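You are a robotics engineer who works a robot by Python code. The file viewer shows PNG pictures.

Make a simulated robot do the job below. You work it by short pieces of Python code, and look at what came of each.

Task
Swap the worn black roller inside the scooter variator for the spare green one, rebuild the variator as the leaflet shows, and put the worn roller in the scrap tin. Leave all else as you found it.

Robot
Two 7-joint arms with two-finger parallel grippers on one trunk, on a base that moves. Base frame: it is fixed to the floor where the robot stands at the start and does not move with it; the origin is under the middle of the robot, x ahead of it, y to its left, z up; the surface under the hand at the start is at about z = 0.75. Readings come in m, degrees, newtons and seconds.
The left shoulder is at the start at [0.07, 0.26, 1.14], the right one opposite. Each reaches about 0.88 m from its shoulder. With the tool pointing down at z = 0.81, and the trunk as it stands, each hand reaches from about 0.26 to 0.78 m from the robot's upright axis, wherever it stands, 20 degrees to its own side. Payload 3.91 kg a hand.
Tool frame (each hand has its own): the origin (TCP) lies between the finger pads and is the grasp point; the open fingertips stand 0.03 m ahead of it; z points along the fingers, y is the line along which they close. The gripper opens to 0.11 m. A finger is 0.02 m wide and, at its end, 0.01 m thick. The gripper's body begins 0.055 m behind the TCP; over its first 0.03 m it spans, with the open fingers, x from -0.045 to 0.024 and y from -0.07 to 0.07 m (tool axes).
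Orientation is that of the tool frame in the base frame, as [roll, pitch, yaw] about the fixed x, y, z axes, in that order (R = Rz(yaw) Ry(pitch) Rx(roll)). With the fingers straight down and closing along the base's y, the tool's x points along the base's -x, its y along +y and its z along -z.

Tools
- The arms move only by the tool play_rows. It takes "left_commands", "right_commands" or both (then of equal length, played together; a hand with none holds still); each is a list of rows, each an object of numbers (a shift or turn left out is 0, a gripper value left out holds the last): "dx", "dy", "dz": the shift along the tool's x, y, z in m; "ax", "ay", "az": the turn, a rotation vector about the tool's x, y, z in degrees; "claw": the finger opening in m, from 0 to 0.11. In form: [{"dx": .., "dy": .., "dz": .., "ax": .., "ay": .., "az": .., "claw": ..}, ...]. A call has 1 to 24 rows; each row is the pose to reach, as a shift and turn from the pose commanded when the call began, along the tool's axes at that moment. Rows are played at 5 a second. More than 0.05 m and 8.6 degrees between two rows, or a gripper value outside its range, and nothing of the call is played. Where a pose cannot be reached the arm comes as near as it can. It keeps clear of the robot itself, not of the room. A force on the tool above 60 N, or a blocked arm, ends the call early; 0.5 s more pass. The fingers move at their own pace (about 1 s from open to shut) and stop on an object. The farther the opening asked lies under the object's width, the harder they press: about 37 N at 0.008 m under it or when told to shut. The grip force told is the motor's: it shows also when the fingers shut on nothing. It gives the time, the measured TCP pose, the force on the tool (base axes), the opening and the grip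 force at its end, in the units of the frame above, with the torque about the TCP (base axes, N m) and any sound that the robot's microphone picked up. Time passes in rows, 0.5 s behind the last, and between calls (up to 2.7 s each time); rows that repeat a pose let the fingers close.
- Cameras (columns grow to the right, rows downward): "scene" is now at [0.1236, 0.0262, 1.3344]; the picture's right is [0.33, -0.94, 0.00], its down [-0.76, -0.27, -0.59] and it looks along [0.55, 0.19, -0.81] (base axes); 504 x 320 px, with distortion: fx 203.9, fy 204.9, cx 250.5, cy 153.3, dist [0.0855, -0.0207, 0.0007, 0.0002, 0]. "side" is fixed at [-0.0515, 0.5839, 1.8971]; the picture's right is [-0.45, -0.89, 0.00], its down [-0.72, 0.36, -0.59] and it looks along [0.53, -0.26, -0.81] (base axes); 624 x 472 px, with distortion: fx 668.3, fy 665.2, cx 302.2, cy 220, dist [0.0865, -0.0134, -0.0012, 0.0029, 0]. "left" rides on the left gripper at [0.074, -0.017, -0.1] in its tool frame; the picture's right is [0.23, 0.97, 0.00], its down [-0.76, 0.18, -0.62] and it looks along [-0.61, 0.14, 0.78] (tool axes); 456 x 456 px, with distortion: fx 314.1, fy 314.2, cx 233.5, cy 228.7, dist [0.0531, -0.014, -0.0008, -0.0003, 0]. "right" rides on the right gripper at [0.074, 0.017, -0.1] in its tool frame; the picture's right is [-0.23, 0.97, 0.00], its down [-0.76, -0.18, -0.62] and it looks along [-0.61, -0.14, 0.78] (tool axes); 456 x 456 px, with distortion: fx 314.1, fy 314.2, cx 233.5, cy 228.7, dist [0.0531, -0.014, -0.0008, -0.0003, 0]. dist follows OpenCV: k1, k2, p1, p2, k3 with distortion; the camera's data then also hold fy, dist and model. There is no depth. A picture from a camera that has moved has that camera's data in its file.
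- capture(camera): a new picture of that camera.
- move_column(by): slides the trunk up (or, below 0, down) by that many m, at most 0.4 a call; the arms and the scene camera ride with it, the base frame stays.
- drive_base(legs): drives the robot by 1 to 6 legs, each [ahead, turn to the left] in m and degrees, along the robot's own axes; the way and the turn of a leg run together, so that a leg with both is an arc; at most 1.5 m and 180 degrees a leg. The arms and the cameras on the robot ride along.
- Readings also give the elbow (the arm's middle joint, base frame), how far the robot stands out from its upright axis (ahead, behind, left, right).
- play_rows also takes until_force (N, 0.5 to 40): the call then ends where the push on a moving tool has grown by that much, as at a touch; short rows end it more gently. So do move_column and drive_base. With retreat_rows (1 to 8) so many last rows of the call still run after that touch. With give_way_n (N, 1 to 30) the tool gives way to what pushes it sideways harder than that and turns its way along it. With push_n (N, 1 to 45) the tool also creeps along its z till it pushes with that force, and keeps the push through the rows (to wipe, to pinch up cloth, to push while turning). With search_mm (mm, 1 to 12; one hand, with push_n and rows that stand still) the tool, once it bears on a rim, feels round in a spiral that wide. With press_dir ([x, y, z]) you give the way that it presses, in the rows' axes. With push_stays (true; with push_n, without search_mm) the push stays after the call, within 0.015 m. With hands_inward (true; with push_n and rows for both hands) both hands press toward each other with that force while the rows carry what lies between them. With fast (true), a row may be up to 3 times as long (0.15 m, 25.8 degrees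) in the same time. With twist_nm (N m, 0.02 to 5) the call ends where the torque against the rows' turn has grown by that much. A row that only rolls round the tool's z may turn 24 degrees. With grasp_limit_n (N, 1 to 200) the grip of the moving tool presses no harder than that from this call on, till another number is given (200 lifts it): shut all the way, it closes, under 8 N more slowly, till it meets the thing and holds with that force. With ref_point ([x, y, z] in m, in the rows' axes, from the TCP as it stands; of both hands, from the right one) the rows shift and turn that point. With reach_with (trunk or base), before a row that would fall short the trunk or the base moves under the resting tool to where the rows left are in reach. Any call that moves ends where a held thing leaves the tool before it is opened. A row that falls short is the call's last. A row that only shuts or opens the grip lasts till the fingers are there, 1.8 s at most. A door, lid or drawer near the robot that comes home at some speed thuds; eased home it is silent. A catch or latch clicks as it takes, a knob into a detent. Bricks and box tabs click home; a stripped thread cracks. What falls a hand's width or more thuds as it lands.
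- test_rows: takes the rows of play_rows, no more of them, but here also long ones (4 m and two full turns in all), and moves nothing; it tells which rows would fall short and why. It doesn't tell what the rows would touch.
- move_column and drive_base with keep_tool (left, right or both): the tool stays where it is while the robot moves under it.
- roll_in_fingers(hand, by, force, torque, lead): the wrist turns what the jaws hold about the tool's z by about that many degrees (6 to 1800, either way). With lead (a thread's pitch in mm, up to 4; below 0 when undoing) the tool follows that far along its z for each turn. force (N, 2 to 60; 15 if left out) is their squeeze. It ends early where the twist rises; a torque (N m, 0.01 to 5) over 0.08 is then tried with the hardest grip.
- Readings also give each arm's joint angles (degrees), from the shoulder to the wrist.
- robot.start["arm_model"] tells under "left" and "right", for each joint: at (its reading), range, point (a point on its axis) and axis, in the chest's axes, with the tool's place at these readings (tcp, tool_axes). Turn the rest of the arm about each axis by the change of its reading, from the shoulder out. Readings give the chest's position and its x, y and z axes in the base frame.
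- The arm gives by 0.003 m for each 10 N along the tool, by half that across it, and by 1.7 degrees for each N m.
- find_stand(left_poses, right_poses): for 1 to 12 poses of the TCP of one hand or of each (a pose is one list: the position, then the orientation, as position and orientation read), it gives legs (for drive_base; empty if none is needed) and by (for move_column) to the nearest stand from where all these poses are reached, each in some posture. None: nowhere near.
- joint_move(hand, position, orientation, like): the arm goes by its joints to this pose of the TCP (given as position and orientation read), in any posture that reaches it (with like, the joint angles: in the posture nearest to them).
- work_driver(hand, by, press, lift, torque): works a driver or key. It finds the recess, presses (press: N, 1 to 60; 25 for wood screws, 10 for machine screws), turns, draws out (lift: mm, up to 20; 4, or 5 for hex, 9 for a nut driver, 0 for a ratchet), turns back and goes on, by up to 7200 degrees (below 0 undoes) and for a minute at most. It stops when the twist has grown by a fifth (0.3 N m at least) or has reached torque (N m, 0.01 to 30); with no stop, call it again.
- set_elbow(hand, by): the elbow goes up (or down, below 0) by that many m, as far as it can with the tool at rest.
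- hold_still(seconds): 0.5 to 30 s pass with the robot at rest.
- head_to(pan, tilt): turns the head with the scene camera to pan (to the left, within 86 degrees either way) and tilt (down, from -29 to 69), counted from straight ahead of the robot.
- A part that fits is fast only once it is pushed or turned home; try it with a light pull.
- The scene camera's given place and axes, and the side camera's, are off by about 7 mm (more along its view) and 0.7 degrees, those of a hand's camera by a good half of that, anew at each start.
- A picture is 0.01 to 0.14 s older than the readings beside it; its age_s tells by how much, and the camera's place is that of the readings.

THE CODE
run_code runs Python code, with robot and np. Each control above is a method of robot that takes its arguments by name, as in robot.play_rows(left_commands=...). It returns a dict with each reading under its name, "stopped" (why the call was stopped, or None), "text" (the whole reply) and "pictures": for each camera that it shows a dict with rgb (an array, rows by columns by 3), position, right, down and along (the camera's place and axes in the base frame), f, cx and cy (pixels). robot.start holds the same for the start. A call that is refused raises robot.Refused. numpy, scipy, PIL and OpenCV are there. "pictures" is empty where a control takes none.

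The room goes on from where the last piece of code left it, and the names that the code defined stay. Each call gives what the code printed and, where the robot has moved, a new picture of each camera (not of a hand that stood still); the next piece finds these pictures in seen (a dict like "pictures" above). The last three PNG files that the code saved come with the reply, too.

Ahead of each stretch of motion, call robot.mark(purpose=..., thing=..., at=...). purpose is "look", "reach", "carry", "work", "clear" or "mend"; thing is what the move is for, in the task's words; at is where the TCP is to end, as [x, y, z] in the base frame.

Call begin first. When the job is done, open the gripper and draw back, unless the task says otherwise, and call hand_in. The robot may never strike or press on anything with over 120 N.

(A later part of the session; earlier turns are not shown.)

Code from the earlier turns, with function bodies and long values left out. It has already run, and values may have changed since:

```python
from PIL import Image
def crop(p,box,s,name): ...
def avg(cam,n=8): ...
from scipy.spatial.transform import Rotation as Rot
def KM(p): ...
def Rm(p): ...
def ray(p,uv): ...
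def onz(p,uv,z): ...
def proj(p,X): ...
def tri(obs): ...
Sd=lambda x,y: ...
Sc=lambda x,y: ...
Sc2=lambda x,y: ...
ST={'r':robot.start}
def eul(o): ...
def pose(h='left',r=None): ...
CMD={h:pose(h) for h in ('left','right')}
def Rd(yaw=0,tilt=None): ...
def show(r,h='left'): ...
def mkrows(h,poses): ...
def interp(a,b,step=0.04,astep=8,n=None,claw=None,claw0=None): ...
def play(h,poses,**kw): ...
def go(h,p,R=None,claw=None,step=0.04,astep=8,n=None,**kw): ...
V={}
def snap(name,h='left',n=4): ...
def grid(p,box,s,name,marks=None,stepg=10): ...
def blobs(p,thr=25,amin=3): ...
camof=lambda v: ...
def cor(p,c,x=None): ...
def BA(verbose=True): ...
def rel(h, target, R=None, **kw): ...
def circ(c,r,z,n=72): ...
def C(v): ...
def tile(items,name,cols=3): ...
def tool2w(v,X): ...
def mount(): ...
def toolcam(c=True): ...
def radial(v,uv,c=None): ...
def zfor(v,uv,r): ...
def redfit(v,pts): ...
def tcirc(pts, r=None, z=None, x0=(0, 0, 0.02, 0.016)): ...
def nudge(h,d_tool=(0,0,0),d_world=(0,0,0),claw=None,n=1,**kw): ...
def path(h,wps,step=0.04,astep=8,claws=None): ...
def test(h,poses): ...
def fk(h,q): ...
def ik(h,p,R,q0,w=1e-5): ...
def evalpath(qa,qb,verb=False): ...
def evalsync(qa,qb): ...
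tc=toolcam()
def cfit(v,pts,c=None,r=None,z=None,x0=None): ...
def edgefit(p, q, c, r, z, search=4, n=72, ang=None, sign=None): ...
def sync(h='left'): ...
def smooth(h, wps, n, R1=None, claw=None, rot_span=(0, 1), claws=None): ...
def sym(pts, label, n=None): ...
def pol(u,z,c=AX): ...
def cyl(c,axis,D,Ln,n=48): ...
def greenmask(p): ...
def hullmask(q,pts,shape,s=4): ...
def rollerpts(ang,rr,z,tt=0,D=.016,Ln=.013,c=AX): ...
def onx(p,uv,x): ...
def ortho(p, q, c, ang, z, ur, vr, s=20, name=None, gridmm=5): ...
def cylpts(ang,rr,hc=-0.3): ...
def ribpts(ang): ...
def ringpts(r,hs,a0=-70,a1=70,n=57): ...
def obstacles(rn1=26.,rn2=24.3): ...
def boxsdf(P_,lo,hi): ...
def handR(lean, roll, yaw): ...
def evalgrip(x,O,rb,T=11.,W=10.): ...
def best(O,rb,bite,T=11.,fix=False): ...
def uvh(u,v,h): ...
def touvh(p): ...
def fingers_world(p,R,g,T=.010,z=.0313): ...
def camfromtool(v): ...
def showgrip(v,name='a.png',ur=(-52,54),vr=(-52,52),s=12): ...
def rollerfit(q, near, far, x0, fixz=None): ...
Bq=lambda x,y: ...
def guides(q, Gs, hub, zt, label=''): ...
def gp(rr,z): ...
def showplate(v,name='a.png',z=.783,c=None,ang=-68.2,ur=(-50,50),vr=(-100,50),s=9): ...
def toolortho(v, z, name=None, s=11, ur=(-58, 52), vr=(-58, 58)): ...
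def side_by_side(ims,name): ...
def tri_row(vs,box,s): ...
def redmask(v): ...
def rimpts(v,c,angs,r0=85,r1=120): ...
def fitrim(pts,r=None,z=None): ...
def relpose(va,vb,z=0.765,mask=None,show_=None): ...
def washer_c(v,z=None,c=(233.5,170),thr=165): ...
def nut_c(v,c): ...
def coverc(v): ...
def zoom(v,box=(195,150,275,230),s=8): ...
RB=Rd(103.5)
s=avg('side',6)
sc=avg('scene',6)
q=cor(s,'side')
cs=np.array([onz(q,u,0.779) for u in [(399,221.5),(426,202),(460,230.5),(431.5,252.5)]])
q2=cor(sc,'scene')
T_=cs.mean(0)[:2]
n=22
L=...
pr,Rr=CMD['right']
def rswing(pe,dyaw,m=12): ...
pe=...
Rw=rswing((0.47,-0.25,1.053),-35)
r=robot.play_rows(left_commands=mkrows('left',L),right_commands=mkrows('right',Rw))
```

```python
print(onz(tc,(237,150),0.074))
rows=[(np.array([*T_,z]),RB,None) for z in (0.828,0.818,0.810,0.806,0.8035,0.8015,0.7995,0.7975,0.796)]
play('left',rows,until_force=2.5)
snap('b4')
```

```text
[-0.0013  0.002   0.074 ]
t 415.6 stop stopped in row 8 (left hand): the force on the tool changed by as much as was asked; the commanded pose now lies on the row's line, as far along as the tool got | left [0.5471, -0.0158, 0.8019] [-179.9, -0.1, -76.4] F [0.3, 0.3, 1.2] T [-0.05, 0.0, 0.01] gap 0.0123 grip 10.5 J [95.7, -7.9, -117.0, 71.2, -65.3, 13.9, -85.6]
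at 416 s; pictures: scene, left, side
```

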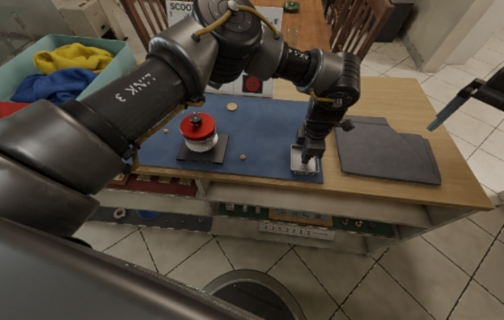

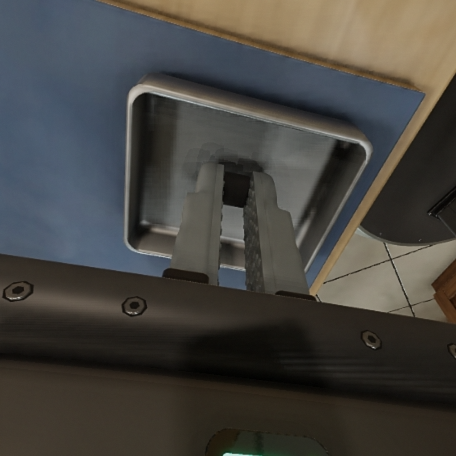

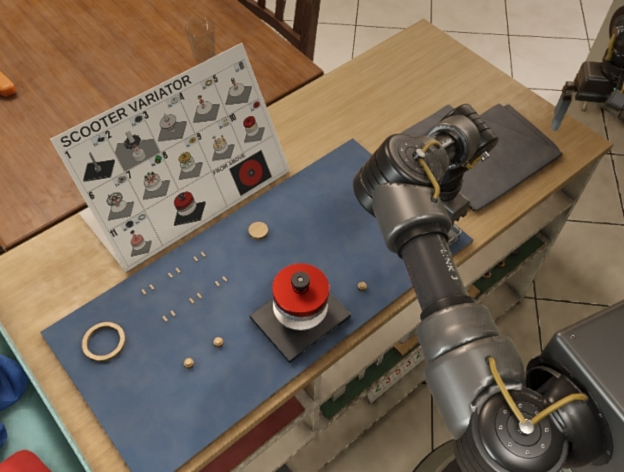

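```python
p0=np.array([T_[0],T_[1],0.8015]); CMD['left']=(p0,RB)
robot.mark(purpose='clear',thing='worn black roller',at=[0.50,-0.01,1.0])
rows=[(p0,RB,0.028),(p0+[0,0,0.006],RB,0.028),(p0+[0,0,0.02],RB,0.028)]
CMD['left']=(p0+[0,0,0.02],RB)
r2=smooth('left',[(T_[0],T_[1],0.87),(0.53,-0.012,0.95),(0.50,-0.01,1.0)],9,RB,claws=[(0,0.028),(0.4,0.11)])
CMD['left']=(p0,RB)
play('left',rows+r2+[(r2[-1][0],RB,0.11)][:0])
snap('f1'); s=avg('side',6); sc=avg('scene',6); V['sideF']=s; V['sceneF']=sc
Image.fromarray(s['rgb']).resize((1248,944),Image.LANCZOS).save('a.png')
crop(V['f1'],(60,0,456,300),2.5,'b.png')
```

```text
t 418.7 stop None | left [0.5, -0.0124, 1.0012] [-180.0, -0.1, -76.4] F [0.9, 0.4, 0.6] T [0.02, 0.0, -0.01] gap 0.1102 grip 0.1 J [119.6, -3.0, -108.3, 88.2, -70.7, 30.1, -74.8]
at 419 s; pictures: scene, left, side, a.png, b.png
```

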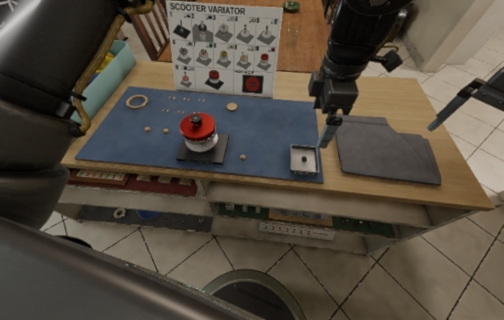

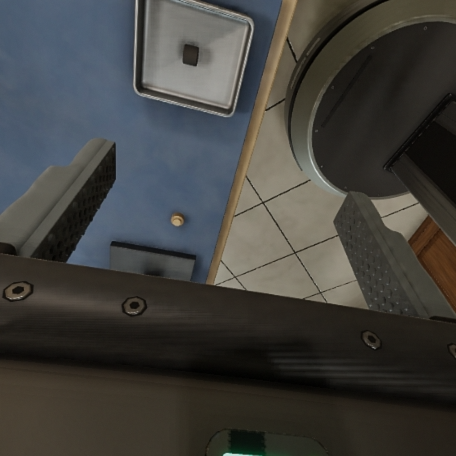

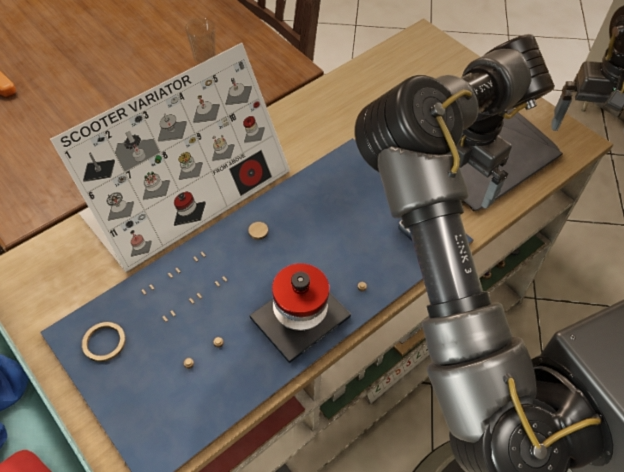

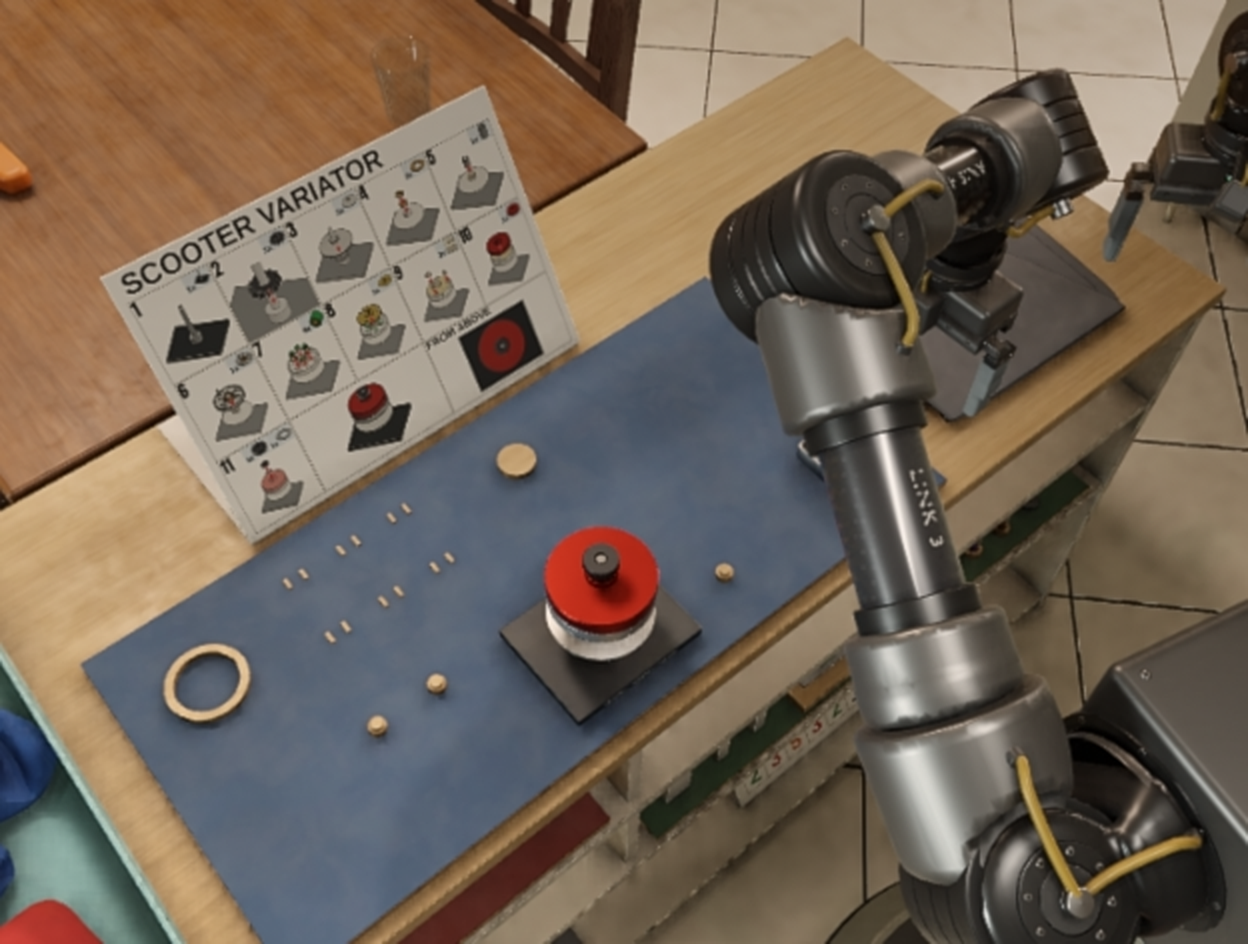

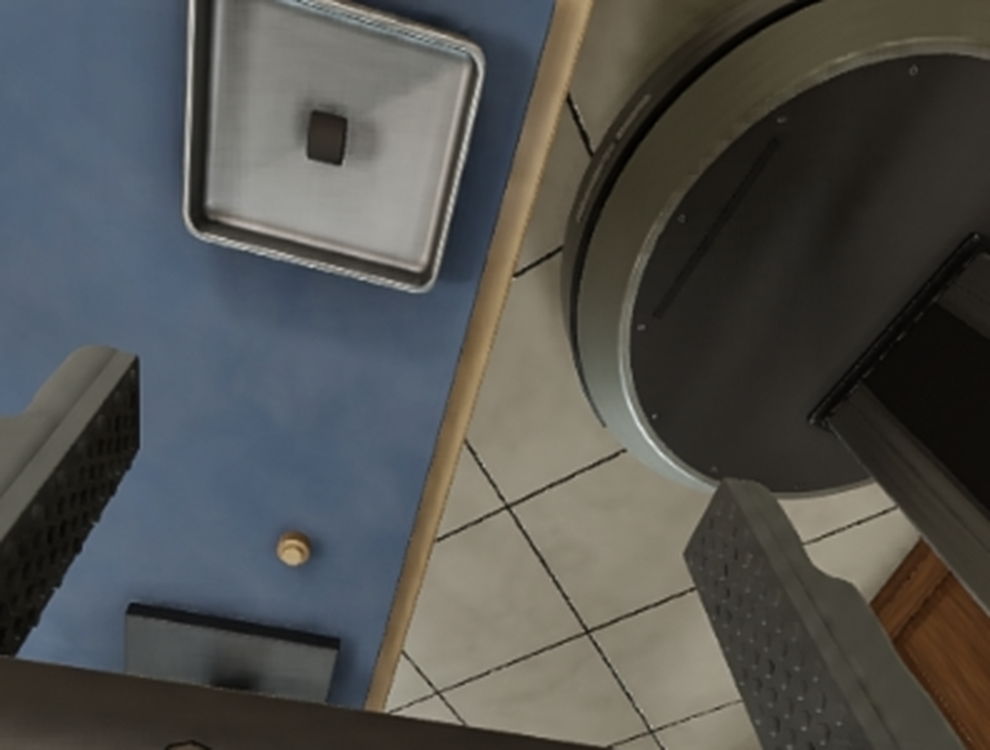

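```python
s0=robot.start['pictures']['side']
a=Image.fromarray(s0['rgb']); b=Image.fromarray(V['sideF']['rgb'])
side_by_side([a,b],'a.png')
side_by_side([i.crop((240,250,360,370)).resize((720,720),Image.LANCZOS) for i in (a,b)],'b.png')
for k in ['side','s0']:
    if k in V and V[k]['rgb'].shape==s0['rgb'].shape: print(k,'ok'); side_by_side([Image.fromarray(V[k]['rgb']),b],'c.png')
```

```text
side ok
at 419 s; pictures: a.png, b.png, c.png
```

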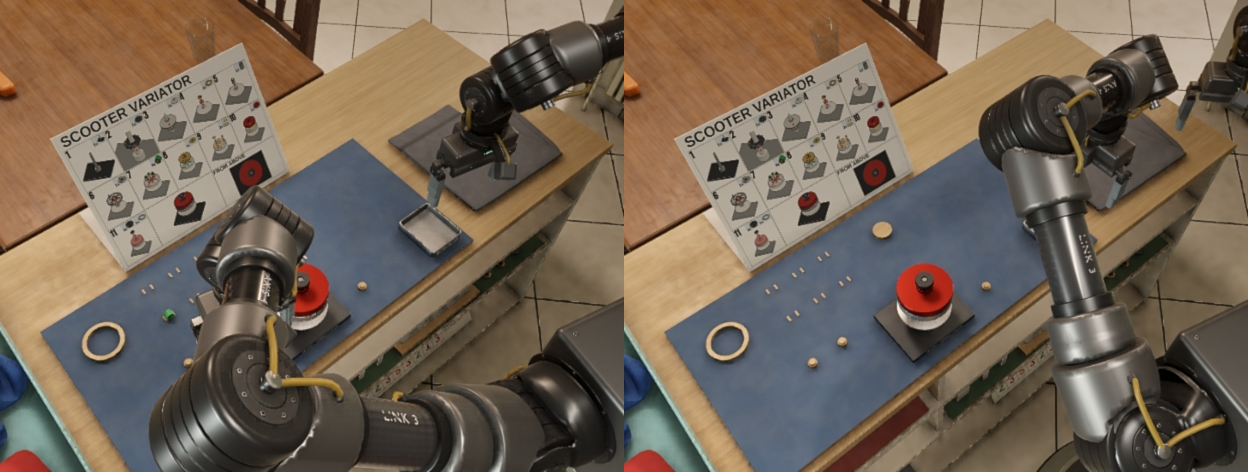

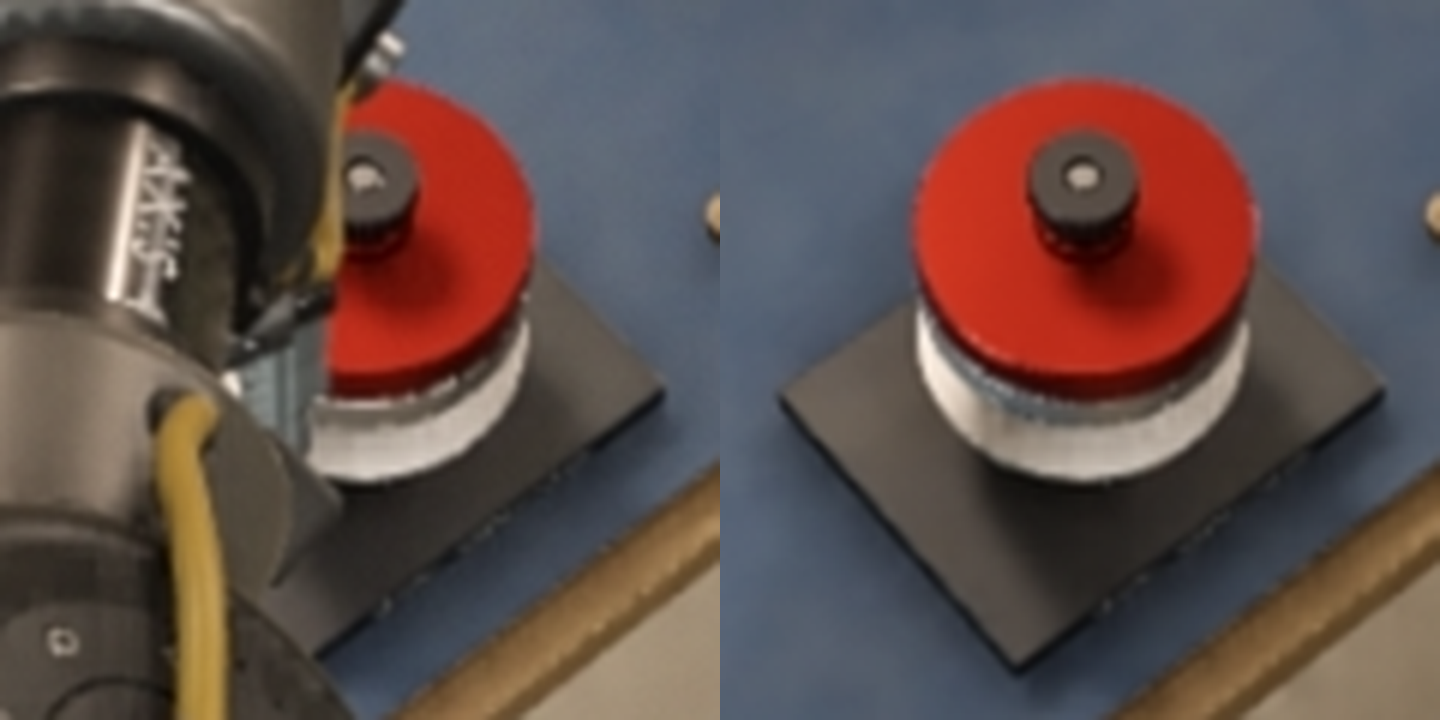

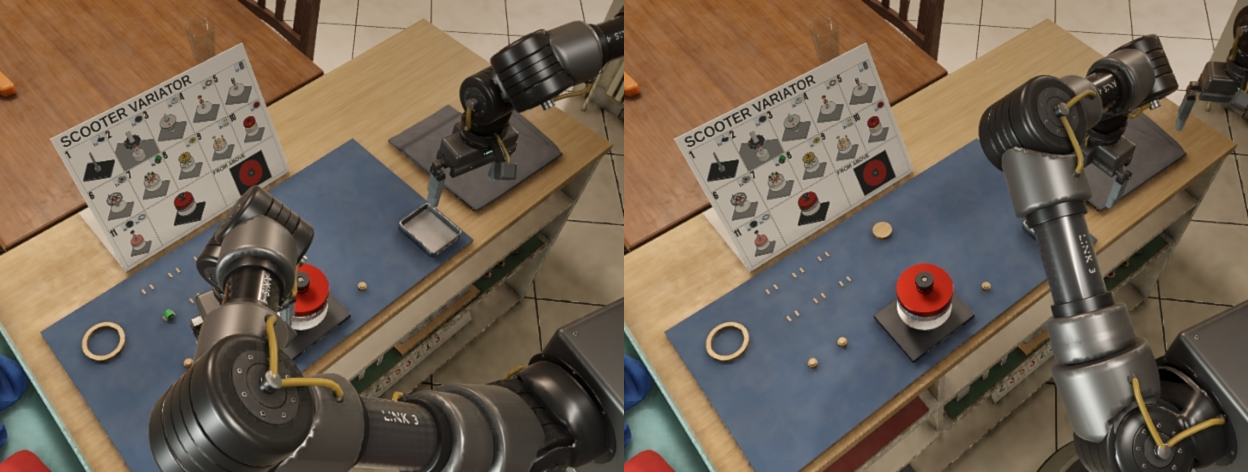

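Request:
hand_in()

```text
Handed in.
```

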